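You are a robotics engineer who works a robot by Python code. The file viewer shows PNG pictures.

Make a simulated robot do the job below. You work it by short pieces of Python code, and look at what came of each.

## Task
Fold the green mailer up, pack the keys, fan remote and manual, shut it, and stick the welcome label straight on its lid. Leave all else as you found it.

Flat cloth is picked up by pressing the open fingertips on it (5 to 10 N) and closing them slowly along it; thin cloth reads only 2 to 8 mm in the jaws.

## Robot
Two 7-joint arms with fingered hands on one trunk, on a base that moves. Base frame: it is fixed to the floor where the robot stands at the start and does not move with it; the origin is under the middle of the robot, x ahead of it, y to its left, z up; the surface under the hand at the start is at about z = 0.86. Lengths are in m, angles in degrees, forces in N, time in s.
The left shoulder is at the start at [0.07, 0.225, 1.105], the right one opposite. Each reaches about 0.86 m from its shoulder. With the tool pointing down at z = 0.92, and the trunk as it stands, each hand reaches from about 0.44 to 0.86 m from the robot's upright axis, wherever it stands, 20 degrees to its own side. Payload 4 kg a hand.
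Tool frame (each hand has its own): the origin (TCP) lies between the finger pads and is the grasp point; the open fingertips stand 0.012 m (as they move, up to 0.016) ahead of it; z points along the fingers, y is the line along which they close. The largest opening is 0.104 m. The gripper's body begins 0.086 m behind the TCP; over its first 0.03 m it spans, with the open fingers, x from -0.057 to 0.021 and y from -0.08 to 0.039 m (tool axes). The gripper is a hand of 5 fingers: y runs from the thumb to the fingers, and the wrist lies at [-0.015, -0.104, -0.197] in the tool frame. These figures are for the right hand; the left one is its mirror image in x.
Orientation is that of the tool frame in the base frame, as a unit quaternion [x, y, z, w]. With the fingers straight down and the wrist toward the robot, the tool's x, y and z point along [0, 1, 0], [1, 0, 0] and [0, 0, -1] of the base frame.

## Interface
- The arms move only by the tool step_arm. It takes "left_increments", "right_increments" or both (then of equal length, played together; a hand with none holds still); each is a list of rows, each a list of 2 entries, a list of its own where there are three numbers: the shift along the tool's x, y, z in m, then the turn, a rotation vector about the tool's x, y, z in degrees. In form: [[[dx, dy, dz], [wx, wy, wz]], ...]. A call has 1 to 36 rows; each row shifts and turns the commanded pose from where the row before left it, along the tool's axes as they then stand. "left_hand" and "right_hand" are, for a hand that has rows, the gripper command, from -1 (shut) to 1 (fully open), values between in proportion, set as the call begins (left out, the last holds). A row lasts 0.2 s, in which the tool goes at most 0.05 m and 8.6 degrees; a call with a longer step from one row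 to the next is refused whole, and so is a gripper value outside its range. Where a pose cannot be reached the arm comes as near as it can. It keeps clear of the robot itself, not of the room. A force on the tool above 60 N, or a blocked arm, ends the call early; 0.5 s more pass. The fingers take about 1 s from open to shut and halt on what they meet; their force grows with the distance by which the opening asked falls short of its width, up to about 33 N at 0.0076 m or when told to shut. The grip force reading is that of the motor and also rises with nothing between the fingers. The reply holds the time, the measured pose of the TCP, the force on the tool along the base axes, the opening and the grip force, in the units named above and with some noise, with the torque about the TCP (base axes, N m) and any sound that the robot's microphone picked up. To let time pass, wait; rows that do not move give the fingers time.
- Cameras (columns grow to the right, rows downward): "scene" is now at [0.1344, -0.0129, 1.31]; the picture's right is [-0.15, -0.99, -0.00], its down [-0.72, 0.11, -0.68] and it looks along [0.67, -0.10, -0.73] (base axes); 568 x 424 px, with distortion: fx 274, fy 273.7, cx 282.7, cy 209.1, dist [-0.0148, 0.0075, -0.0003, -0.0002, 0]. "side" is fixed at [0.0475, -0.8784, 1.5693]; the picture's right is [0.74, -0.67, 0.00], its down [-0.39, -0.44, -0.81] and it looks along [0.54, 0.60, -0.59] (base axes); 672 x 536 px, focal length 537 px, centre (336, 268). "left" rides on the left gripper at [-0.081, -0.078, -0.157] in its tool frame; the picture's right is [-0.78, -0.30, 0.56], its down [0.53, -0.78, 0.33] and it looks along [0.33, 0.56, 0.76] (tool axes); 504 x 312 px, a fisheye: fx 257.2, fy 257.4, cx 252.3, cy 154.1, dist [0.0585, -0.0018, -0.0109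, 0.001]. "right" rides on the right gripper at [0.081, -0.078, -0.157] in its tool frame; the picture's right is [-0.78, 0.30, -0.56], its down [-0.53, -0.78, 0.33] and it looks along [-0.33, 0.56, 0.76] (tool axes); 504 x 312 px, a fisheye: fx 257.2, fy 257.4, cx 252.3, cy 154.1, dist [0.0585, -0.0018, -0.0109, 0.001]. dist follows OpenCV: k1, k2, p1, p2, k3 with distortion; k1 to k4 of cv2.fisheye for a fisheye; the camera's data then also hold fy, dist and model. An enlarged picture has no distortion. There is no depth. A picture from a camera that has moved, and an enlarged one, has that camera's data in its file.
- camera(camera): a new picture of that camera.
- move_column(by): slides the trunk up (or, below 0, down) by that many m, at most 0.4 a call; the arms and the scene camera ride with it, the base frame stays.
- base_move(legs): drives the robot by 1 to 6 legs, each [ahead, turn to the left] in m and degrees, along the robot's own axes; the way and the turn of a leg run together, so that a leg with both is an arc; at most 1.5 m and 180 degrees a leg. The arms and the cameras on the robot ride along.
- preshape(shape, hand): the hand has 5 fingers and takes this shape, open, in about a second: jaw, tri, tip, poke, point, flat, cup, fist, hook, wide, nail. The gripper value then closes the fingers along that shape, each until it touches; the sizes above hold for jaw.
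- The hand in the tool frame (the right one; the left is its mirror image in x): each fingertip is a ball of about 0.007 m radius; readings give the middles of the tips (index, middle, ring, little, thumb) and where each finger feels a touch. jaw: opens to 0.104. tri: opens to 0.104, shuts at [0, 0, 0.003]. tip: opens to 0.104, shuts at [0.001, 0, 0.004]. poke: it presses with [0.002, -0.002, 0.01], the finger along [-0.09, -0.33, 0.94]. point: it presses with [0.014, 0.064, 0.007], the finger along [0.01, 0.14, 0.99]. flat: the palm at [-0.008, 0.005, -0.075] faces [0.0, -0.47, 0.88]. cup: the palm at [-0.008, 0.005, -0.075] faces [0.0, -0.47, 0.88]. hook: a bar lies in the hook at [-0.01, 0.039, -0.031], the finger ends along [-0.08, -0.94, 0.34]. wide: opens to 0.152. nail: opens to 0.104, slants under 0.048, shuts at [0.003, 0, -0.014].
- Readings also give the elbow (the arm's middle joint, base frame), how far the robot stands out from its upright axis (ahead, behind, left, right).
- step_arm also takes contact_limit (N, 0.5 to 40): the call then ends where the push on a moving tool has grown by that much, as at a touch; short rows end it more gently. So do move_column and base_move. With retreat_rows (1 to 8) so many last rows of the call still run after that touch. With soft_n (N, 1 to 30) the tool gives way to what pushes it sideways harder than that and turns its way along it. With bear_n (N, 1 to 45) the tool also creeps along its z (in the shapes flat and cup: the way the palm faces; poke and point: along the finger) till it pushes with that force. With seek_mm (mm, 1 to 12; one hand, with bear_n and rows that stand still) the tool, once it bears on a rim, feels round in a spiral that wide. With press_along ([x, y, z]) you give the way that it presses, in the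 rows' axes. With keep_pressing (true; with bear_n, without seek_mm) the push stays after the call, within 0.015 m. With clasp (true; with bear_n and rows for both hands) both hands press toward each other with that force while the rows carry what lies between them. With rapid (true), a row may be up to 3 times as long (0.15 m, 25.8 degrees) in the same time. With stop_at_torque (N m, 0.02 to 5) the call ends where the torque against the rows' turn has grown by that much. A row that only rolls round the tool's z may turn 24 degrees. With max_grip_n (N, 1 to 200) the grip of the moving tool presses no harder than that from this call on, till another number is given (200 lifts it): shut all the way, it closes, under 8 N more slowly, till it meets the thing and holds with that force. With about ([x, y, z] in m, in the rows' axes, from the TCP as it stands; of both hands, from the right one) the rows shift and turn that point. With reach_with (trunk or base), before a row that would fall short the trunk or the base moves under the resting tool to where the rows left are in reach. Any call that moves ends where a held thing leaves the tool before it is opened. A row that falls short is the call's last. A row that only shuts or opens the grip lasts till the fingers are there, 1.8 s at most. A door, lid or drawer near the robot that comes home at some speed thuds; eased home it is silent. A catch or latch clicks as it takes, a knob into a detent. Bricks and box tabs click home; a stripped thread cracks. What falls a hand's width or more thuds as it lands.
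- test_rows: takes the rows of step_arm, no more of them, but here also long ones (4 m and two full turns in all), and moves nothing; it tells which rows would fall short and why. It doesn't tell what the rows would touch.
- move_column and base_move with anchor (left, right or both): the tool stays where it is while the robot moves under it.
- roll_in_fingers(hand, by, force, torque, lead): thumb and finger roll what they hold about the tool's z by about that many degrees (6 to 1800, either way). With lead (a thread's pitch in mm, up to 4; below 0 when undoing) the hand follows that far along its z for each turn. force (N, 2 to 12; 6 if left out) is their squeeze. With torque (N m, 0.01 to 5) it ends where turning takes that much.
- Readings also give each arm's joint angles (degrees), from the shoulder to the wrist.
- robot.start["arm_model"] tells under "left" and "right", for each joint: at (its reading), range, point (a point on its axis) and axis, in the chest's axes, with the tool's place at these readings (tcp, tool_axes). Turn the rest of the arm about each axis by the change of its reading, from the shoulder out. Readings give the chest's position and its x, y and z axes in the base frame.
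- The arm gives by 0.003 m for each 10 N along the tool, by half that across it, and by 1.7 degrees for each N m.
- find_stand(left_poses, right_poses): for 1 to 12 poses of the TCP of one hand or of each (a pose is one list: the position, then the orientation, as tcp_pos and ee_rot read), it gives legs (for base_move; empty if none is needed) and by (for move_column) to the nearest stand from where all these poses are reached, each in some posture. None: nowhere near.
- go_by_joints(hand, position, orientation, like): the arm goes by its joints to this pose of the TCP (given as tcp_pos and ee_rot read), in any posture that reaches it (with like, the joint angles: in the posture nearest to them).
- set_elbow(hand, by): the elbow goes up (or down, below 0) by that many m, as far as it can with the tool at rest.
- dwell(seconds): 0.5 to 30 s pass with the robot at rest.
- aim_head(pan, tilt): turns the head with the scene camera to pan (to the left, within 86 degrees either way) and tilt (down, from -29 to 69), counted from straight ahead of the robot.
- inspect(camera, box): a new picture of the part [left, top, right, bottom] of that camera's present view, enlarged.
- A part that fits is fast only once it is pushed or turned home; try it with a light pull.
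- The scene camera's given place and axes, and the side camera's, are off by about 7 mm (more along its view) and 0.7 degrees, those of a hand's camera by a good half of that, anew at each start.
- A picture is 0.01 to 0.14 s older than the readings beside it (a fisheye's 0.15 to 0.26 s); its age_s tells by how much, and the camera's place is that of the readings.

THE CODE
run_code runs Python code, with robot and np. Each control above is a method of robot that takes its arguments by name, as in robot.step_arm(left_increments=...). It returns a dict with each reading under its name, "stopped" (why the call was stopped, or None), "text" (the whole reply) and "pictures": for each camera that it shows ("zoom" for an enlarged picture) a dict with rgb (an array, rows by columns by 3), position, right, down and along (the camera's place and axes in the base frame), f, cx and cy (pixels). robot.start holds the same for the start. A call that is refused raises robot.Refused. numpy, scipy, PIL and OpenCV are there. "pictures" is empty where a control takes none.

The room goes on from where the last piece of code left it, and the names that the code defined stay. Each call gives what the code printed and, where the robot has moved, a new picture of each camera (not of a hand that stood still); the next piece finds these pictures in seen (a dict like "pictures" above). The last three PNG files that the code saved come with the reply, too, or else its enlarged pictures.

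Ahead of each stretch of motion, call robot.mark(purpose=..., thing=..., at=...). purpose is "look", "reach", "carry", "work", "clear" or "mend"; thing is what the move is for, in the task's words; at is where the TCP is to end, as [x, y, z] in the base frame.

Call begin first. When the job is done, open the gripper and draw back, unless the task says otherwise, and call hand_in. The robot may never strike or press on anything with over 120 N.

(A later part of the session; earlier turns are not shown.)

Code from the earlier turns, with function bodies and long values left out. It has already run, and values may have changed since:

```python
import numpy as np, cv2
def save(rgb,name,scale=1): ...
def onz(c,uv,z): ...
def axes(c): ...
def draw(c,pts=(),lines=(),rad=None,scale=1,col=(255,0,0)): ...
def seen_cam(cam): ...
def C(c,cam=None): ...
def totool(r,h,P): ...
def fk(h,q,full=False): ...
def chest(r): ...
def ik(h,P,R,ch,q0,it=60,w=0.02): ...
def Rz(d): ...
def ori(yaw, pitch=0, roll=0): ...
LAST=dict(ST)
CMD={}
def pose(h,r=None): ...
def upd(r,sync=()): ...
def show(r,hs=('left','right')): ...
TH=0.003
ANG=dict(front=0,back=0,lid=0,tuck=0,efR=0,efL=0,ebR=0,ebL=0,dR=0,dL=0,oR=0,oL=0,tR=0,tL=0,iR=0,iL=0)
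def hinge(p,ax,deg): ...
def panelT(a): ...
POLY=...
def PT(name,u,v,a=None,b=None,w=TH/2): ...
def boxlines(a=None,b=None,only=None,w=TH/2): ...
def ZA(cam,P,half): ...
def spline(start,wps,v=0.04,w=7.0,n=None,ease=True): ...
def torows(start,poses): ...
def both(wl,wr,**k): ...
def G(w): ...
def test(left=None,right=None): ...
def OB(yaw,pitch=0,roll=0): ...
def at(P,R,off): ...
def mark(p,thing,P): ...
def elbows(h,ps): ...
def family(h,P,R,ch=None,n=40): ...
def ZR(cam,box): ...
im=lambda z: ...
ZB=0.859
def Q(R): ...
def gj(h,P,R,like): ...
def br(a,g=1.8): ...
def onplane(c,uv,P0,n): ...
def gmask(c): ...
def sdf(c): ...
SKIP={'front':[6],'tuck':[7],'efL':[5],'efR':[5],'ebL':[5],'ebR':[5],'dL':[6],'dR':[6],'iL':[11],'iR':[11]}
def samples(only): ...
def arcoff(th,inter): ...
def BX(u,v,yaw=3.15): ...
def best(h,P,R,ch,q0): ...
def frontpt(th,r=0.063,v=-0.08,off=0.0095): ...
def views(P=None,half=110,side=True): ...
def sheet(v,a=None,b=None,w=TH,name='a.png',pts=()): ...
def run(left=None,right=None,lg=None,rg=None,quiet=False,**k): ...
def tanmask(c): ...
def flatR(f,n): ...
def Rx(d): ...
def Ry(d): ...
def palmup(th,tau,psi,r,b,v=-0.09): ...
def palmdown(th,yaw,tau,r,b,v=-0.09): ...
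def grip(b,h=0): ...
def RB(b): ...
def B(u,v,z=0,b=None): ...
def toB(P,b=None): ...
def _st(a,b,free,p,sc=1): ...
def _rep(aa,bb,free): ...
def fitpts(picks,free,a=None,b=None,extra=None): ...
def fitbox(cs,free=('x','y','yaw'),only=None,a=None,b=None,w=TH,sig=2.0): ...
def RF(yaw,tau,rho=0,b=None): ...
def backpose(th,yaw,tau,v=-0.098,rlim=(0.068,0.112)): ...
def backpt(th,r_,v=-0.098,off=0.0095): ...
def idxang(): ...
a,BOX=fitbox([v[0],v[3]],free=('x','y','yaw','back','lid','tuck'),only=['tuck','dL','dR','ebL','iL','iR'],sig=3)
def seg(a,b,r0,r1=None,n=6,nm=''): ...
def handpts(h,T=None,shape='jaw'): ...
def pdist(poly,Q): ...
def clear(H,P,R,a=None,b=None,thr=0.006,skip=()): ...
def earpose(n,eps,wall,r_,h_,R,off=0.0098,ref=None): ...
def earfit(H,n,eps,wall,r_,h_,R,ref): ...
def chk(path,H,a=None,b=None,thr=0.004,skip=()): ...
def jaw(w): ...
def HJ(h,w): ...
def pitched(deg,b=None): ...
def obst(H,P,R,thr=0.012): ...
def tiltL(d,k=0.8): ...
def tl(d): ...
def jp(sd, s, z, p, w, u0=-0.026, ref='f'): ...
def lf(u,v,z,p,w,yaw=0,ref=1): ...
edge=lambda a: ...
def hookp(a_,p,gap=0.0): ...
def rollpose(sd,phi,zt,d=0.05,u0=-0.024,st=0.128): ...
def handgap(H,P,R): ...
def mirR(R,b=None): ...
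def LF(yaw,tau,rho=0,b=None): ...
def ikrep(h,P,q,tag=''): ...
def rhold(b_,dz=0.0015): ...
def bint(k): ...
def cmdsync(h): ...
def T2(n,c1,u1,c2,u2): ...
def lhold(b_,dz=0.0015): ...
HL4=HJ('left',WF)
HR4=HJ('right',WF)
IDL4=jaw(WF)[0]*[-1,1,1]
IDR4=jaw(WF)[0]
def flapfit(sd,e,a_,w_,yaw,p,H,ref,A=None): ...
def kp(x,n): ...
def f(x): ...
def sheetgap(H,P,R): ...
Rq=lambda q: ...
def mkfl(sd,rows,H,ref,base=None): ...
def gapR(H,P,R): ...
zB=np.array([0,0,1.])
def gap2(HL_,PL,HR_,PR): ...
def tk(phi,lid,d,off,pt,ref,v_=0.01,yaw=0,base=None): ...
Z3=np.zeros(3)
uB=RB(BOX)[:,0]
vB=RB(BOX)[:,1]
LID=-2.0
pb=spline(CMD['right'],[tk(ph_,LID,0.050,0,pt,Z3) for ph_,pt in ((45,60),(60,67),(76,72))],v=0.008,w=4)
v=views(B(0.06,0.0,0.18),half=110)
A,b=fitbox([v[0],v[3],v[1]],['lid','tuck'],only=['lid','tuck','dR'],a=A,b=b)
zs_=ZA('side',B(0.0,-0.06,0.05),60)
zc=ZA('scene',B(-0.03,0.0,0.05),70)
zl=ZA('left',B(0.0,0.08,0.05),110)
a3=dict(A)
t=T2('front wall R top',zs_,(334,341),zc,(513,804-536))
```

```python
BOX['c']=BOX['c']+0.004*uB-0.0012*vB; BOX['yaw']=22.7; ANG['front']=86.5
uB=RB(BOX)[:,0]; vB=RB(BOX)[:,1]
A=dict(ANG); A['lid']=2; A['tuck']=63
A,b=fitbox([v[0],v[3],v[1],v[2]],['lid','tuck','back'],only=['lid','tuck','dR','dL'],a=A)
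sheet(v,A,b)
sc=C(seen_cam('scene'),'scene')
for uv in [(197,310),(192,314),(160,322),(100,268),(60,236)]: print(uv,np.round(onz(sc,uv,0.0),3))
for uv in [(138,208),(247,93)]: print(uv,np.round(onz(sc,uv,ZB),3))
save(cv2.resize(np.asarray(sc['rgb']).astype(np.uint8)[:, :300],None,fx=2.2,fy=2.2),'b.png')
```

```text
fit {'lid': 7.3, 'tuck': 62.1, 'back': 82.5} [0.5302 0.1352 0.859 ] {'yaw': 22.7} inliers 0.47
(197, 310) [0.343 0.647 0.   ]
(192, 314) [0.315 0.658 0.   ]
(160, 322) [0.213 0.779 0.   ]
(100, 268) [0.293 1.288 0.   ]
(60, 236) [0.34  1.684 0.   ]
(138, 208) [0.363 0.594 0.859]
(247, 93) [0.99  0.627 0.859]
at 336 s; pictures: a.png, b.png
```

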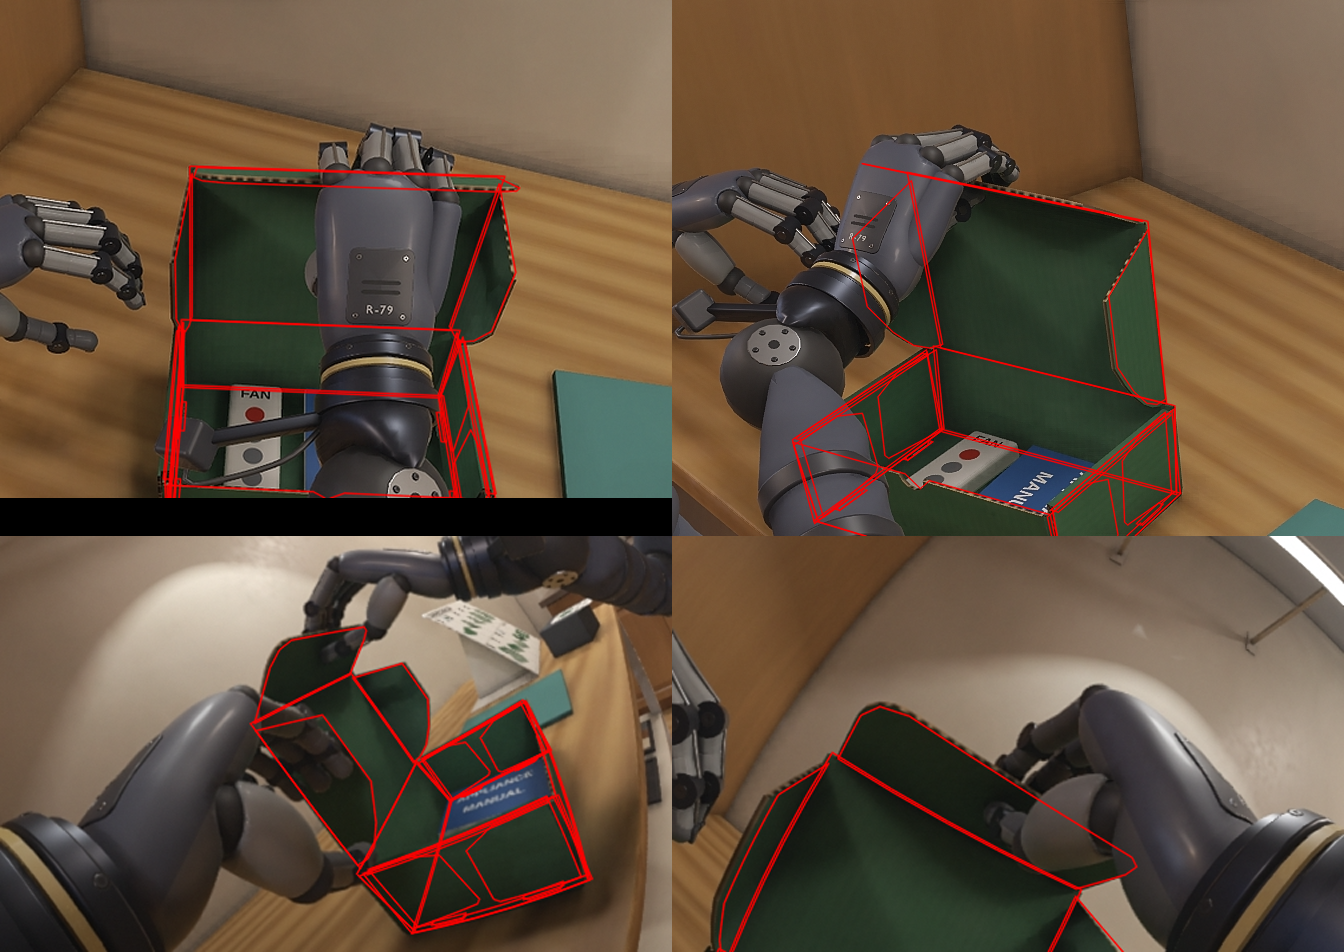

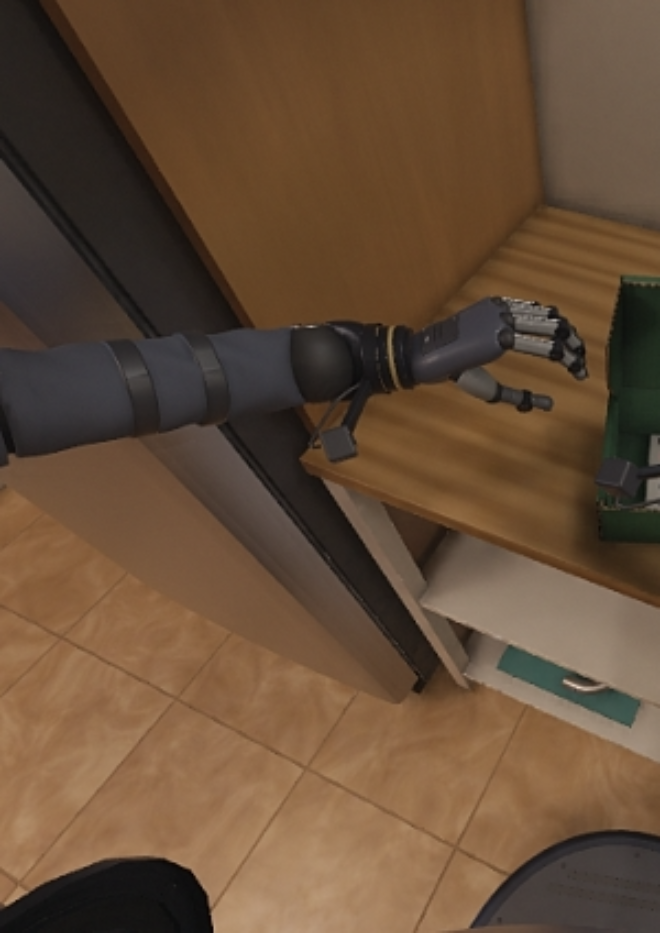

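```python
ANG.update(A); ANG['back']=83.0; ANG['lid']=6.8
def intuck(Pw,A=None,n='tuck'):
    Ti=np.linalg.inv(panelT(A or ANG)[n]); q=Ti[:3,:3]@toB(Pw)+Ti[:3,3]; return np.array([q[0]-0.303,q[1],q[2]-TH/2])
p,R=pose('right'); print('tcp',np.round(intuck(p),4),'cmd',np.round(intuck(CMD['right'][0]),4),'tips',[np.round(intuck(p+R@np.array(t)),4).tolist() for t in LAST['right_fingertips']])
yw=22.3-22.7
pb=spline(CMD['right'],[tk(ph_,6.0,0.052,0,pt,Z3,v_=0.012,yaw=yw) for ph_,pt in ((82,75),(96,78))],v=0.007,w=4)
print([np.round(toB(q[0]),3).tolist() for q in [CMD['right']]+pb])
```

```text
tcp [0.047  0.0122 0.0012] cmd [0.0434 0.0109 0.0043] tips [[0.0448, 0.0179, -0.0068], [0.0443, -0.0032, -0.0066], [0.0512, -0.0142, -0.0089], [0.0635, -0.03, -0.0135], [0.0463, 0.0111, 0.0051]]
[[0.046, 0.011, 0.244], [0.044, 0.011, 0.243], [0.039, 0.012, 0.24], [0.037, 0.012, 0.235], [0.037, 0.012, 0.23], [0.037, 0.012, 0.225], [0.037, 0.012, 0.223]]
at 336 s; pictures: none, as the robot has not moved
```

```python
pb=spline(CMD['right'],[tk(ph_,6.8,0.048,0,pt,Z3,v_=0.012,yaw=yw) for ph_,pt in ((82,75),(96,79))],v=0.007,w=4)
r=run(right=pb)
A=dict(ANG); A['tuck']=90
v=views(B(0.05,0.0,0.17),half=110)
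A,b=fitbox([v[0],v[3],v[1],v[2]],['lid','tuck'],only=['lid','tuck','dR','dL'],a=A)
sheet(v,A,b)
p,R=pose('right'); print('tcp',np.round(intuck(p,A),4),'idx',np.round(intuck(p+R@np.array(LAST['right_fingertips'][0]),A),4))
```

```text
right err mm [-1.6 -0.8  3.9] deg 0.8 box [0.0368 0.0119 0.2265]
t 337.8 stopped: None
   right_tcp_pos: [0.5596, 0.1604, 1.0855]
   right_ee_rot: [0.427, 0.638, 0.531, 0.359]
   right_wrist_force: [-0.5, -2.7, 7.0]
   right_moment: [-0.03, -0.12, 0.01]
   right_gripper_width: 0.0052
   right_grasp_force: 22.7
   right_fingertips: [[0.0071, 0.0071, 0.002], [-0.0094, 0.0077, 0.0027], [-0.0266, 0.0101, -0.0017], [-0.0424, 0.0174, -0.0131], [-0.0003, -0.0065, 0.001]]
   right_touch: [[0.0064, 0.0034, 0.0033], [-0.0089, 0.0021, 0.0038], -, -, [-0.0008, -0.0013, 0.0011]]
   right_joint angles: [20.4, 14.2, -49.7, 108.0, 97.0, 47.1, -92.2]
   right_elbow: [0.2724, -0.2168, 0.934]
   right joints allow a turn about the tool's z of: [50.0, -80.0]
fit {'lid': 5.5, 'tuck': 92.9} [0.5302 0.1352 0.859 ] {'yaw': 22.7} inliers 0.38
tcp [ 0.0529  0.0119 -0.0004] idx [ 0.0494  0.019  -0.007 ]
at 338 s; pictures: scene, right, side, a.png
```

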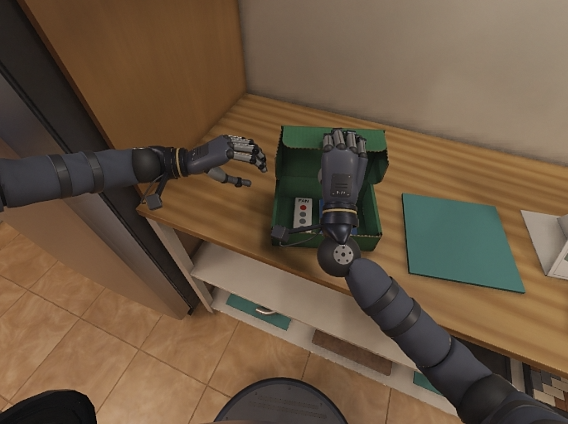

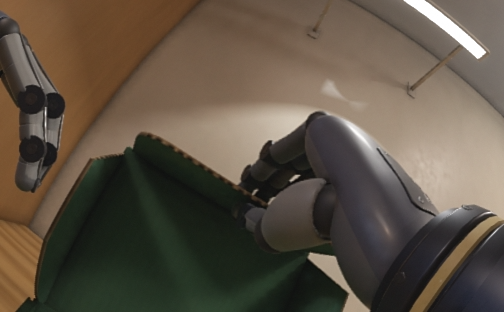

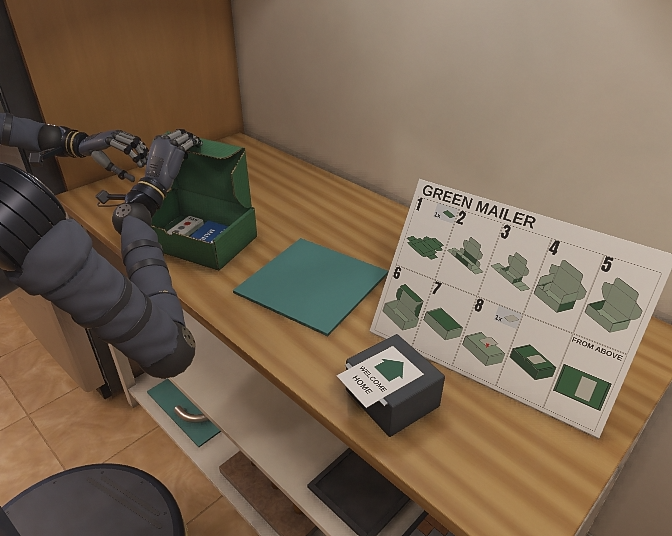

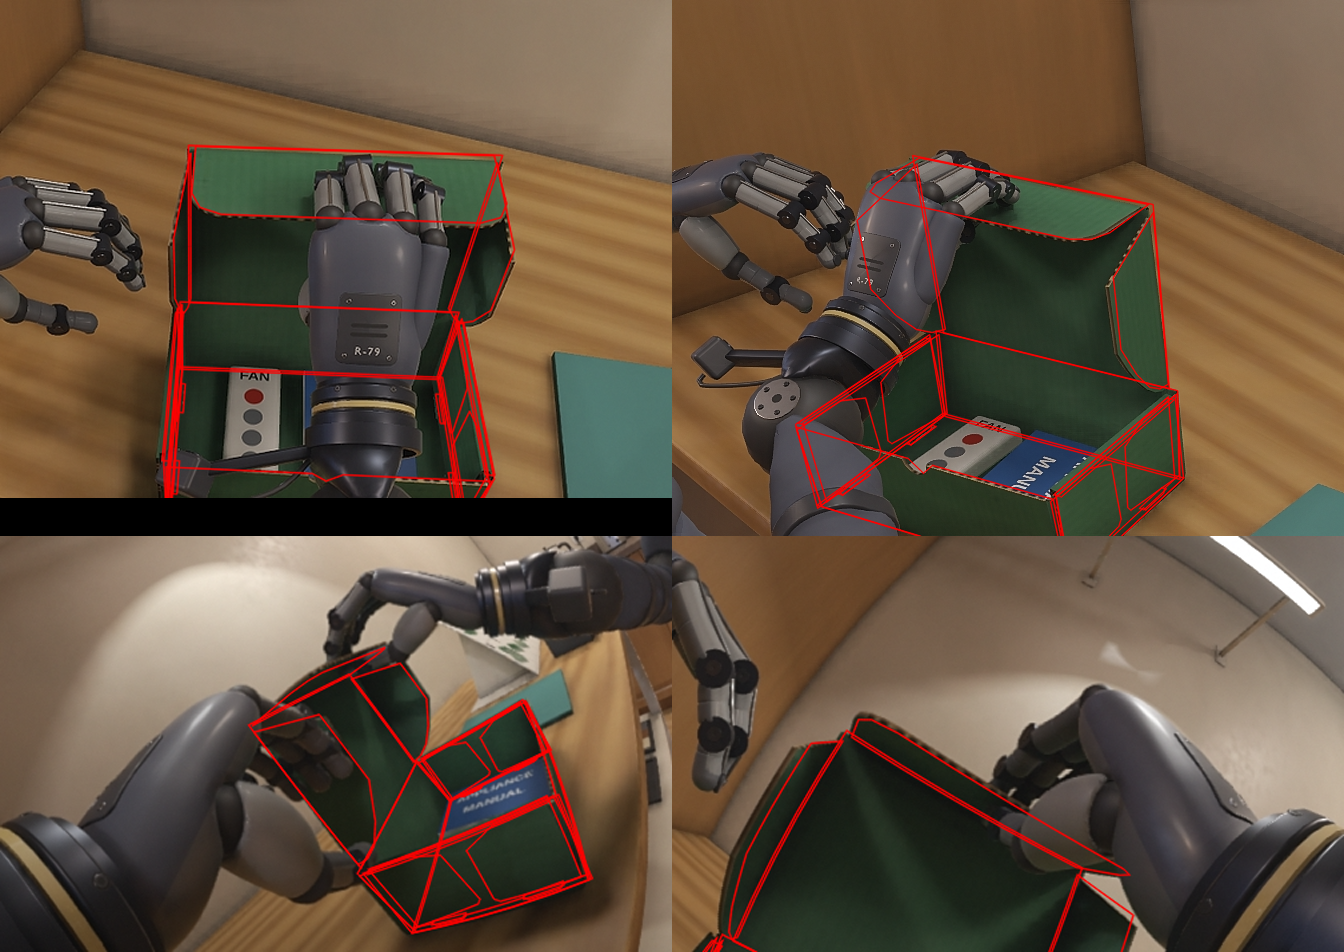

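```python
ANG['lid']=7.0; ANG['tuck']=90
p0,R0_=CMD['right']; tip0=np.array([0.006,0.0075,0.003]); I0=p0+R0_@tip0
print('cmd idx',np.round(intuck(I0,dict(ANG,tuck=96)),4))
s1=at(I0,R0_,(tip0+IDR4)/2); s2=at(I0,R0_,IDR4)
pb=[s1,s2]+spline(s2,[tk(107,7,0.0435,0.0078,75,IDR4,v_=0.018,yaw=yw),tk(119,7,0.0415,0.0078,70,IDR4,v_=0.018,yaw=yw)],v=0.006,w=4)
def lguide(lid,e=92,a_=0.085,w_=0.045,pt=50):
    A=dict(ANG); A['lid']=lid; return flapfit(1,e,a_,w_,78,pt,HL4,IDL4,A)
gl=lguide(7); print(gl[2],np.round(toB(gl[0][0]+gl[0][1]@IDL4),4))
pl=spline(CMD['left'],[gl[0]],n=len(pb))
print([gap2(HL4,a_,HR4,b_)[2] for a_,b_ in zip(pl,pb)])
t=robot.test_rows(left_increments=torows(CMD['left'],pl),right_increments=torows(CMD['right'],pb))['text']; print(t[:100])
if t.startswith('every row'):
    r=run(left=pl,right=pb,rg=G(0.04))
    A=dict(ANG); A['tuck']=112; A['dL']=91
    v=views(B(0.05,0.0,0.17),half=110)
    A,b=fitbox([v[0],v[3],v[2]],['lid','tuck'],only=['lid','tuck','dR','dL'],a=A)
    sheet(v,A,b)
    p,R=pose('right'); print('idx',np.round(intuck(p+R@np.array(LAST['right_fingertips'][0]),A),4))
```

```text
cmd idx [ 0.0424  0.018  -0.0064]
{'lid': ('ring', 12.5), 'dL': ('idx', -0.0)} [0.0405 0.1159 0.1624]
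[108, 103, 98, 94, 90, 88]
every row is in reach
left fingertips at the last pose, as now bent (base frame): [[0.522, 0.258, 1.
left err mm [-1.7  1.2  0.9] deg 0.6 box [0.0411 0.1386 0.145 ]
right err mm [-1.6  0.2  1.6] deg 0.5 box [0.0317 0.0129 0.1916]
t 339.6 stopped: None
   left_tcp_pos: [0.5147, 0.279, 1.004]
   left_ee_rot: [0.865, 0.274, 0.128, 0.4]
   left_wrist_force: [-0.1, 0.4, -0.7]
   left_moment: [0.0, -0.02, 0.04]
   left_gripper_width: 0.041
   left_grasp_force: 0.0
   left_fingertips: [[-0.0063, 0.027, 0.0037], [0.011, 0.0267, 0.0041], [0.0283, 0.028, 0.0007], [0.0417, 0.0302, -0.0123], [0.0001, -0.0279, 0.0033]]
   left_joint angles: [78.2, 51.6, -104.8, 85.3, 19.3, 41.1, 55.5]
   left_elbow: [0.129, 0.5343, 1.1789]
   right_tcp_pos: [0.5545, 0.1594, 1.0506]
   right_ee_rot: [0.455, 0.678, 0.479, 0.322]
   right_wrist_force: [0.2, -0.6, 4.3]
   right_moment: [0.03, -0.07, -0.02]
   right_gripper_width: 0.0444
   right_grasp_force: 0.1
   right_fingertips: [[0.0054, 0.0306, 0.004], [-0.0131, 0.0311, 0.0028], [-0.028, 0.0284, 0.0003], [-0.0418, 0.03, -0.0121], [0.0, -0.0279, 0.0032]]
   right_touch: [[0.006, 0.0262, 0.0072], [-0.0154, 0.0288, 0.0088], [-0.0288, 0.0226, 0.0038], -, -]
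   right_joint angles: [17.4, 13.4, -48.5, 110.2, 107.9, 47.3, -102.1]
   right_elbow: [0.2613, -0.219, 0.9254]
   left joints allow a turn about the tool's z of: [360.0, -210.0]
   right joints allow a turn about the tool's z of: [40.0, -70.0]
fit {'lid': 5.1, 'tuck': 113.4} [0.5302 0.1352 0.859 ] {'yaw': 22.7} inliers 0.36
idx [ 0.045   0.0182 -0.0088]
at 340 s; pictures: scene, right, left, side, a.png
```

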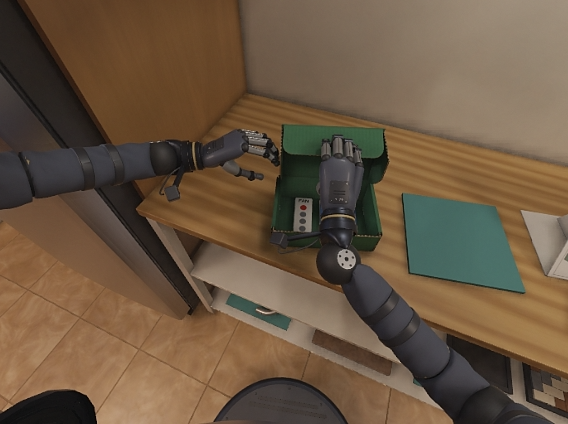

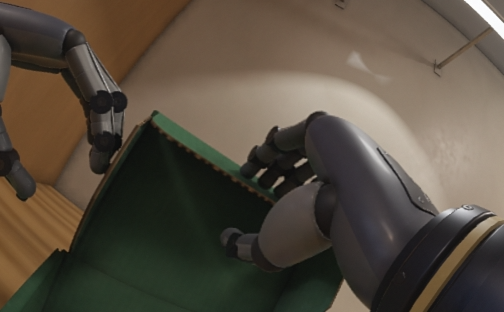

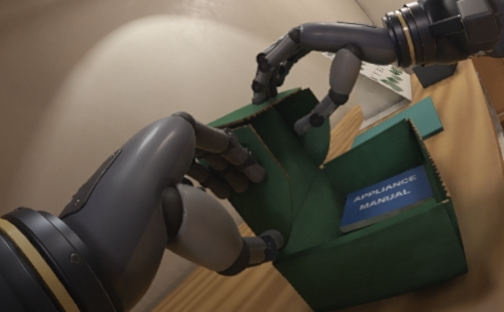

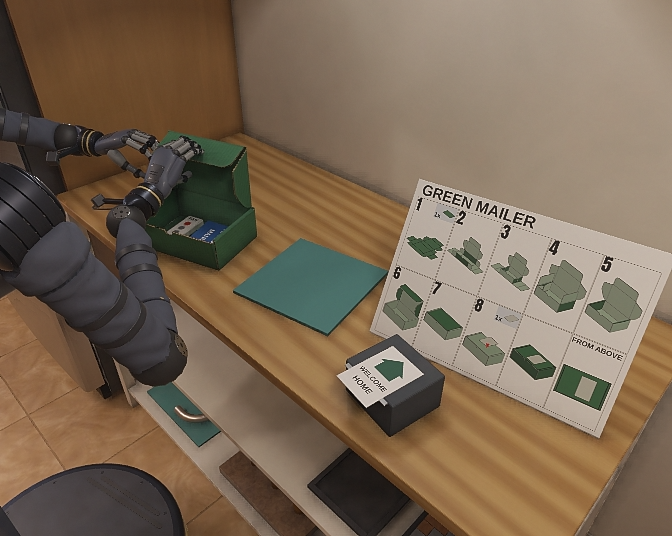

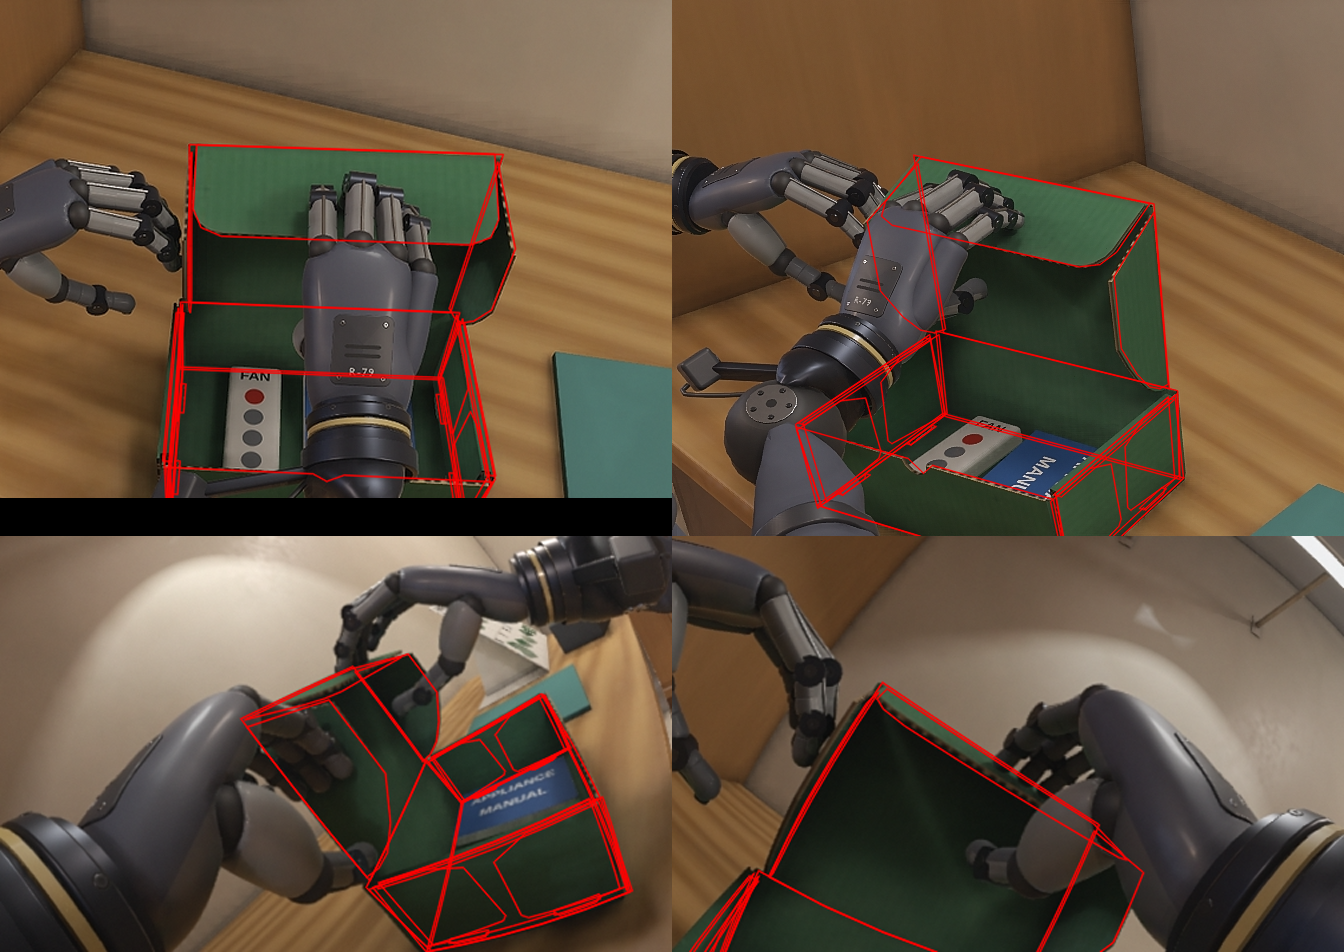

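```python
def rp(lid,phi,pt,d0=0.0415):
    dl=np.radians((lid-7)+(phi-119)+(70-pt))
    return tk(phi,lid,d0-0.007*dl,0.0078,pt,IDR4,v_=0.018,yaw=yw)
def lg2(lid,**k):
    P=lguide(lid,**k)[0]; return (P[0]-0.003*vB,P[1])
ls=[10,15,21,27,32,36,38]
pb=[rp(l,119-(l-7)*0.06,70-(l-7)*0.12) for l in ls]; pl=[lg2(l) for l in ls]
print([gap2(HL4,a_,HR4,b_)[2] for a_,b_ in zip(pl,pb)])
A=dict(ANG); A['lid']=38; A['tuck']=112; A['dL']=91; print(clear(HL4,*pl[-1],A,thr=0.02),clear(HR4,*pb[-1],A,thr=0.02))
t=robot.test_rows(left_increments=torows(CMD['left'],pl),right_increments=torows(CMD['right'],pb))['text']; print(t[:100])
if t.startswith('every row'):
    mark('work','green mailer lid',rp(76,114,62)[0])
    r=run(left=pl,right=pb)
    v=views(B(0.02,0.0,0.12),half=100)
    A,b=fitbox([v[0],v[3]],['lid','tuck'],only=['lid','tuck','dR'],a=A)
    sheet(v,A,b)
    save(np.asarray(ZA('side',B(0.04,-0.11,0.09),35)['rgb']).astype(np.uint8),'b.png')
    p,R=pose('right'); print('idx',np.round(intuck(p+R@np.array(LAST['right_fingertips'][0]),A),4))
```

```text
[86, 87, 89, 90, 92, 93, 93]
{'lid': ('mid', 11.2), 'dL': ('idx', -3.8)} {'tuck': ('mid', -5.4)}
every row is in reach
left fingertips at the last pose, as now bent (base frame): [[0.489, 0.241, 0.
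left err mm [-0.2  0.1  0.6] deg 0.6 box [0.0047 0.134  0.1092]
right err mm [-0.5 -0.4 -0.5] deg 0.5 box [-0.0327  0.0119  0.1545]
t 342.0 stopped: None
   left_tcp_pos: [0.4829, 0.2607, 0.9682]
   left_ee_rot: [0.865, 0.274, 0.128, 0.4]
   left_wrist_force: [0.2, -0.1, 1.1]
   left_moment: [-0.01, 0.0, -0.02]
   left_gripper_width: 0.0407
   left_grasp_force: 0.1
   left_fingertips: [[-0.0063, 0.027, 0.0037], [0.011, 0.0267, 0.0041], [0.0283, 0.028, 0.0007], [0.0417, 0.0302, -0.0123], [0.0001, -0.0279, 0.0033]]
   left_joint angles: [71.5, 54.0, -102.7, 90.8, 20.5, 38.3, 48.3]
   left_elbow: [0.1108, 0.5393, 1.1605]
   right_tcp_pos: [0.4955, 0.1336, 1.0135]
   right_ee_rot: [0.466, 0.693, 0.457, 0.306]
   right_wrist_force: [1.2, 0.1, -0.8]
   right_moment: [-0.01, 0.0, 0.0]
   right_gripper_width: 0.039
   right_grasp_force: 0.1
   right_fingertips: [[0.0052, 0.0273, 0.0039], [-0.0109, 0.0272, 0.0042], [-0.0276, 0.027, -0.0005], [-0.0418, 0.03, -0.0121], [0.0, -0.0279, 0.0032]]
   right_joint angles: [7.6, 16.7, -51.7, 117.8, 104.4, 50.9, -102.8]
   right_elbow: [0.2121, -0.2531, 0.9171]
   left joints allow a turn about the tool's z of: [260.0, -40.0]
   right joints allow a turn about the tool's z of: [50.0, -70.0]
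fit {'lid': 17.5, 'tuck': 117.0} [0.5302 0.1352 0.859 ] {'yaw': 22.7} inliers 0.08
idx [ 0.0895  0.0169 -0.0095]
at 342 s; pictures: scene, right, left, side, a.png, b.png
```

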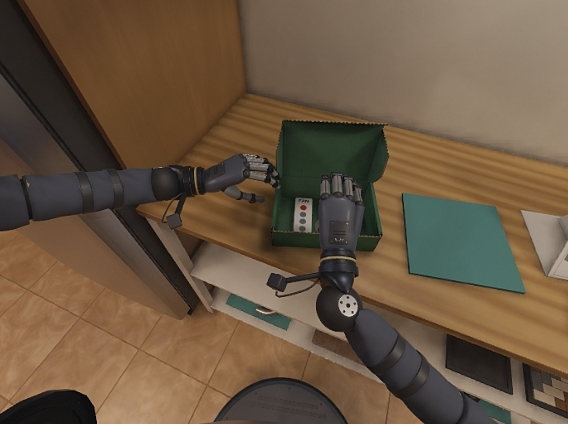

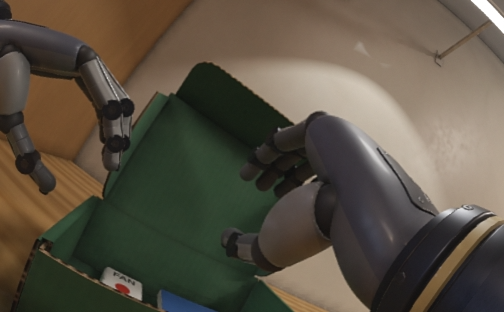

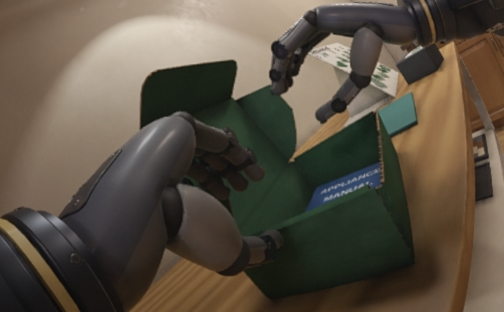

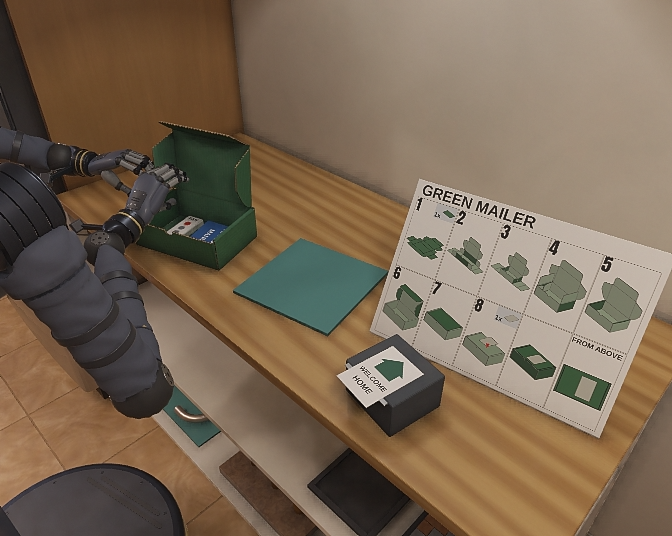

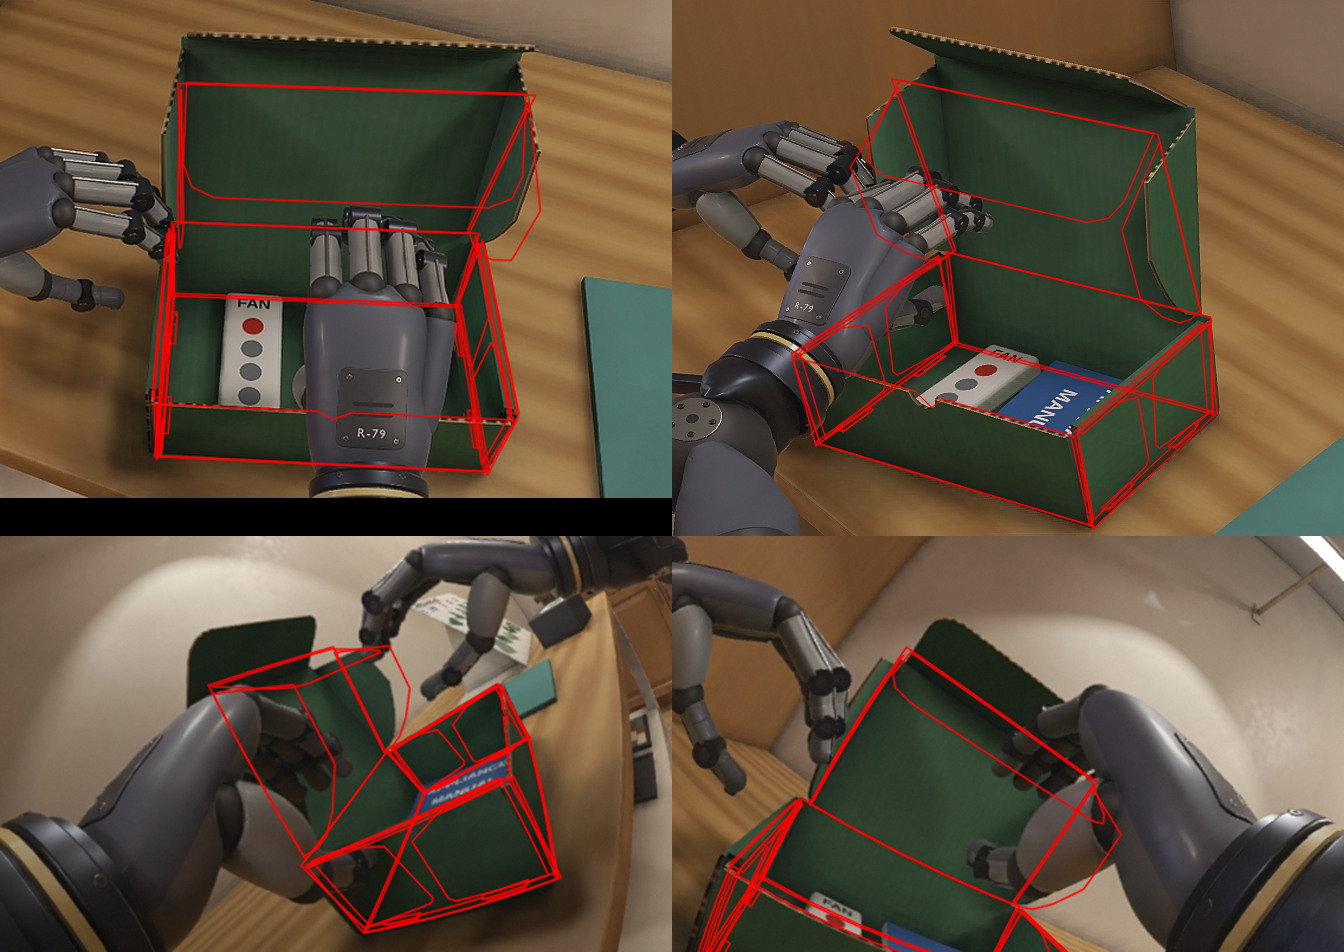

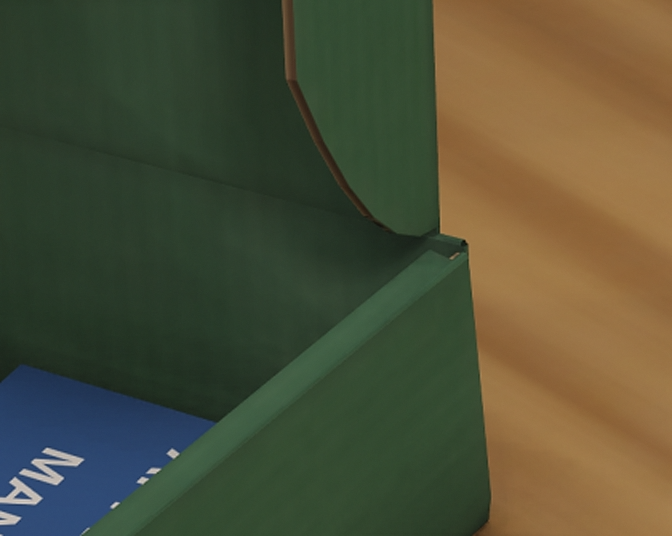

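```python
A=dict(ANG); A['lid']=3; A['tuck']=58; A['back']=84; A['dL']=84
vv=views(B(0.04,0.0,0.16),half=110)
A,b=fitbox([vv[0],vv[3],vv[2]],['lid','tuck'],only=['tuck','dR'],a=A)
A,b=fitbox([vv[0],vv[3],vv[2]],['x','y','yaw','lid','tuck'],only=['tuck','dR','dL','front'],a=A)
A,b=fitbox([vv[0],vv[3],vv[2]],['dL','dR'],only=['dR','dL'],a=A,b=b)
sheet(vv,A,b)
```

```text
fit {'lid': -2.7, 'tuck': 65.4} [0.5302 0.1352 0.859 ] {'yaw': 22.7} inliers 0.52
fit {'lid': -4.8, 'tuck': 67.6} [0.5261 0.1358 0.859 ] {'yaw': 22.26} inliers 0.55
fit {'dL': 84.2, 'dR': 84.2} [0.5261 0.1358 0.859 ] {'yaw': 22.26} inliers 0.51
at 342 s; pictures: a.png
```

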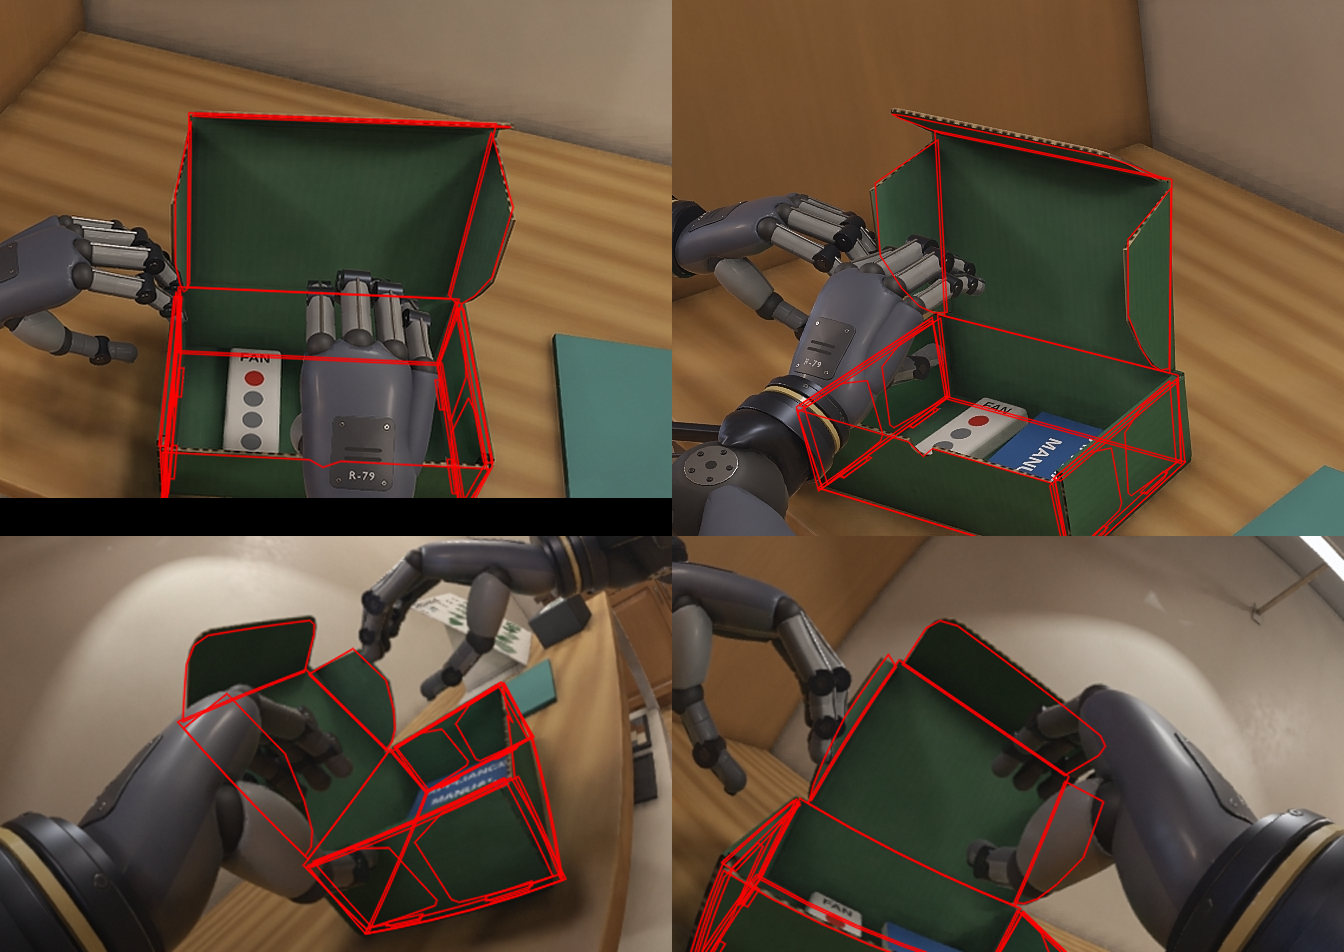

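```python
BOX['c']=np.array([0.5285,0.1355,0.859]); BOX['yaw']=22.5; uB=RB(BOX)[:,0]; vB=RB(BOX)[:,1]
A=dict(ANG); A.update(back=84,lid=-3.6,tuck=66,dL=84,dR=84,front=86.5); ANG.update(A)
def lidA(al,phi=66,**k): return dict(ANG,lid=(90-al)+(90-ANG['back']),tuck=phi,dL=88 if al<60 else 84,dR=88 if al<60 else 84,**k)
def onlid(al,s,off=0.0085,v_=0.016): return PT('lid',0.303-s,v_,lidA(al),w=TH/2-off)
def ontuck(al,phi,d,off=0.0085,v_=0.01): return PT('tuck',0.303+d,v_,lidA(al,phi),w=TH/2-off)
HO=HJ('right',0.104); IO=jaw(0.104)[0]
al0=90-(ANG['lid']-6); print('al0',al0)
HK=[]
for al,s,pt in ((al0,0.012,40),(85,0.013,39),(70,0.014,36),(55,0.015,31),(42,0.016,25),(30,0.017,17)):
    P=at(onlid(al,s),OB(0,pt),IO); HK.append(P); print(al,np.round(toB(P[0]),3),clear(HO,*P,lidA(al),thr=0.015))
q=np.array(LAST['right_joint angles'])
for P in HK: q=ikrep('right',P,q,' A')
apx=[at(B(0.0,0.016,0.245),OB(0,58),IDR4),at(B(0.03,0.016,0.295),OB(0,48),IO),at(B(0.11,0.016,0.27),OB(0,42),IO)]
pth=spline(CMD['right'],apx+HK,v=0.04,w=8,ease=False); print(len(pth),robot.test_rows(right_increments=torows(CMD['right'],pth))['text'][:300])
```

```text
al0 99.6
99.6 [0.069 0.01  0.177] {'lid': ('idx', -8.2), 'tuck': ('midP', -9.8)}
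85 [0.033 0.01  0.18 ] {'lid': ('idx', -7.4), 'tuck': ('idx', -8.7)}
70 [-0.004  0.01   0.176] {'lid': ('idx', -6.7), 'tuck': ('idx', -8.1)}
55 [-0.038  0.01   0.165] {'lid': ('idx', -2.9), 'tuck': ('idx', -2.5)}
42 [-0.064  0.01   0.151] {'lid': ('mid', -1.4), 'tuck': ('idx', 3.2)}
30 [-0.084  0.01   0.137] {'lid': ('mid', -1.7), 'tuck': ('idx', 7.8)}
 A [0.588 0.171 1.036] e 0.0 0.0 [  35   12  -48  111  159   70 -131] elb [ 0.34 -0.19  0.97] wr [0.4  0.08 1.12]
 A [0.555 0.157 1.039] e 0.0 0.0 [  32   13  -48  118  159   75 -132] elb [ 0.33 -0.19  0.96] wr [0.37 0.07 1.13]
 A [0.521 0.143 1.035] e 0.0 0.0 [  28   12  -48  124  158   81 -136] elb [ 0.31 -0.2   0.95] wr [0.34 0.05 1.13]
 A [0.489 0.13  1.024] e 0.0 0.0 [  24   10  -46  129  159   87 -140] elb [ 0.29 -0.19  0.94] wr [0.32 0.04 1.14]
 A [0.465 0.12  1.01 ] e 0.0 0.0 [  20    7  -44  131  159   92 -145] elb [ 0.26 -0.18  0.93] wr [0.31 0.04 1.14]
 A [0.447 0.113 0.996] e 0.0 0.0 [  18    2  -41  132  161   99 -151] elb [ 0.24 -0.16  0.92] wr [0.31 0.04 1.15]
11 every row is in reach
right fingertips at the last pose, as now bent (base frame): [[0.47, 0.129, 1.0], [0.476, 0.113, 1.0], [0.482, 0.097, 1.003], [0.486, 0.083, 1.016], [0.423, 0.103, 0.984]]
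at 342 s; pictures: scene, side
```

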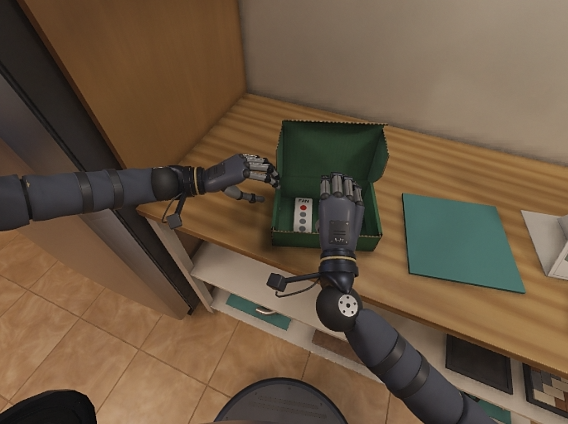

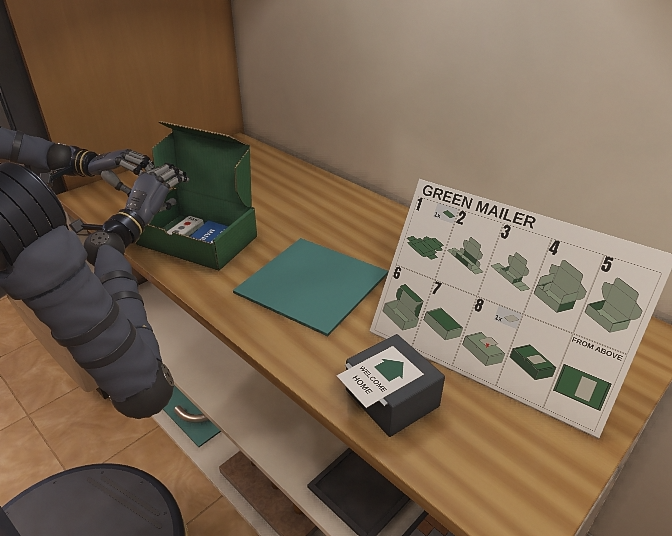

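```python
def hookfit(al,s,pt,H=HO,I=IO,tgt=-0.3):
    for off in np.arange(0.0085,0.035,0.0005):
        P=at(onlid(al,s,off),OB(0,pt),I); c=clear(H,*P,lidA(al),thr=0.02)
        if c.get('lid',('',9))[1]>=tgt: break
    return P,off,c
HK=[]
for al,s,pt in ((al0,0.012,37),(85,0.013,36),(70,0.014,33),(55,0.016,28),(42,0.017,23),(30,0.018,17)):
    P,off,c=hookfit(al,s,pt); HK.append(P); print(al,round(off,4),np.round(toB(P[0]),3),c)
hov=(HK[0][0]+0.006*uB+0.006*zB,HK[0][1])
apx=[at(B(-0.012,0.016,0.245),OB(0,58),IDR4),at(B(0.04,0.016,0.30),OB(0,48),IO),at(B(0.108,0.016,0.272),OB(0,41),IO),hov]
pr=spline(CMD['right'],apx,v=0.03,w=6); print(len(pr)); chk(pr,HO,thr=0.004); print('--'); chk(pr[:4],HR4,thr=0.006)
Rl=OB(-87,50); Lw=at(B(-0.046,0.1185,0.0785+0.007+0.008),Rl,IDL4)
pl=spline(CMD['left'],[at(B(-0.03,0.121,0.112),OB(-83,50),IDL4),Lw],n=7); pl+= [pl[-1]]*(len(pr)-7)
print(clear(HL4,*Lw,lidA(20,100),thr=0.02),[gap2(HL4,a_,HO,b_)[2] for a_,b_ in zip([Lw]*6,HK)])
t=robot.test_rows(left_increments=torows(CMD['left'],pl),right_increments=torows(CMD['right'],pr))['text']; print(t[:200])
```

```text
99.6 0.035 [0.093 0.01  0.175] {'lid': ('lit', -3.2), 'tuck': ('palm', -10.9)}
85 0.024 [0.047 0.01  0.184] {'lid': ('idx', -0.3), 'tuck': ('idx', -0.7)}
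70 0.0165 [0.002 0.01  0.181] {'lid': ('idx', -0.2), 'tuck': ('idx', 0.4)}
55 0.011 [-0.037  0.01   0.169] {'lid': ('idx', 0.1), 'tuck': ('idx', 0.8)}
42 0.01 [-0.063  0.01   0.154] {'lid': ('mid', 0.1), 'tuck': ('idx', 5.4)}
30 0.01 [-0.082  0.01   0.138] {'lid': ('mid', -0.2), 'tuck': ('idx', 9.6)}
11
9 [0.095 0.01  0.191] {'tuck': ('palm', -6.4)}
10 [0.099 0.01  0.181] {'tuck': ('palm', -11.8)}
--
{'lid': ('mid', 7.4), 'tuck': ('idx', 13.5), 'efL': ('idx', 11.3), 'dL': ('idx', -0.0), 'oL': ('mid', 8.3), 'tL': ('mid', 6.8), 'iL': ('mid', 9.2)} [102, 102, 101, 109, 104, 96]
every row is in reach
left fingertips at the last pose, as now bent (base frame): [[0.44, 0.227, 0.953], [0.455, 0.234, 0.953], [0.47, 0.244, 0.956], [0.479, 0.257, 0.965], [0.43, 0.262, 0.911]]
right
at 342 s; pictures: scene, side
```

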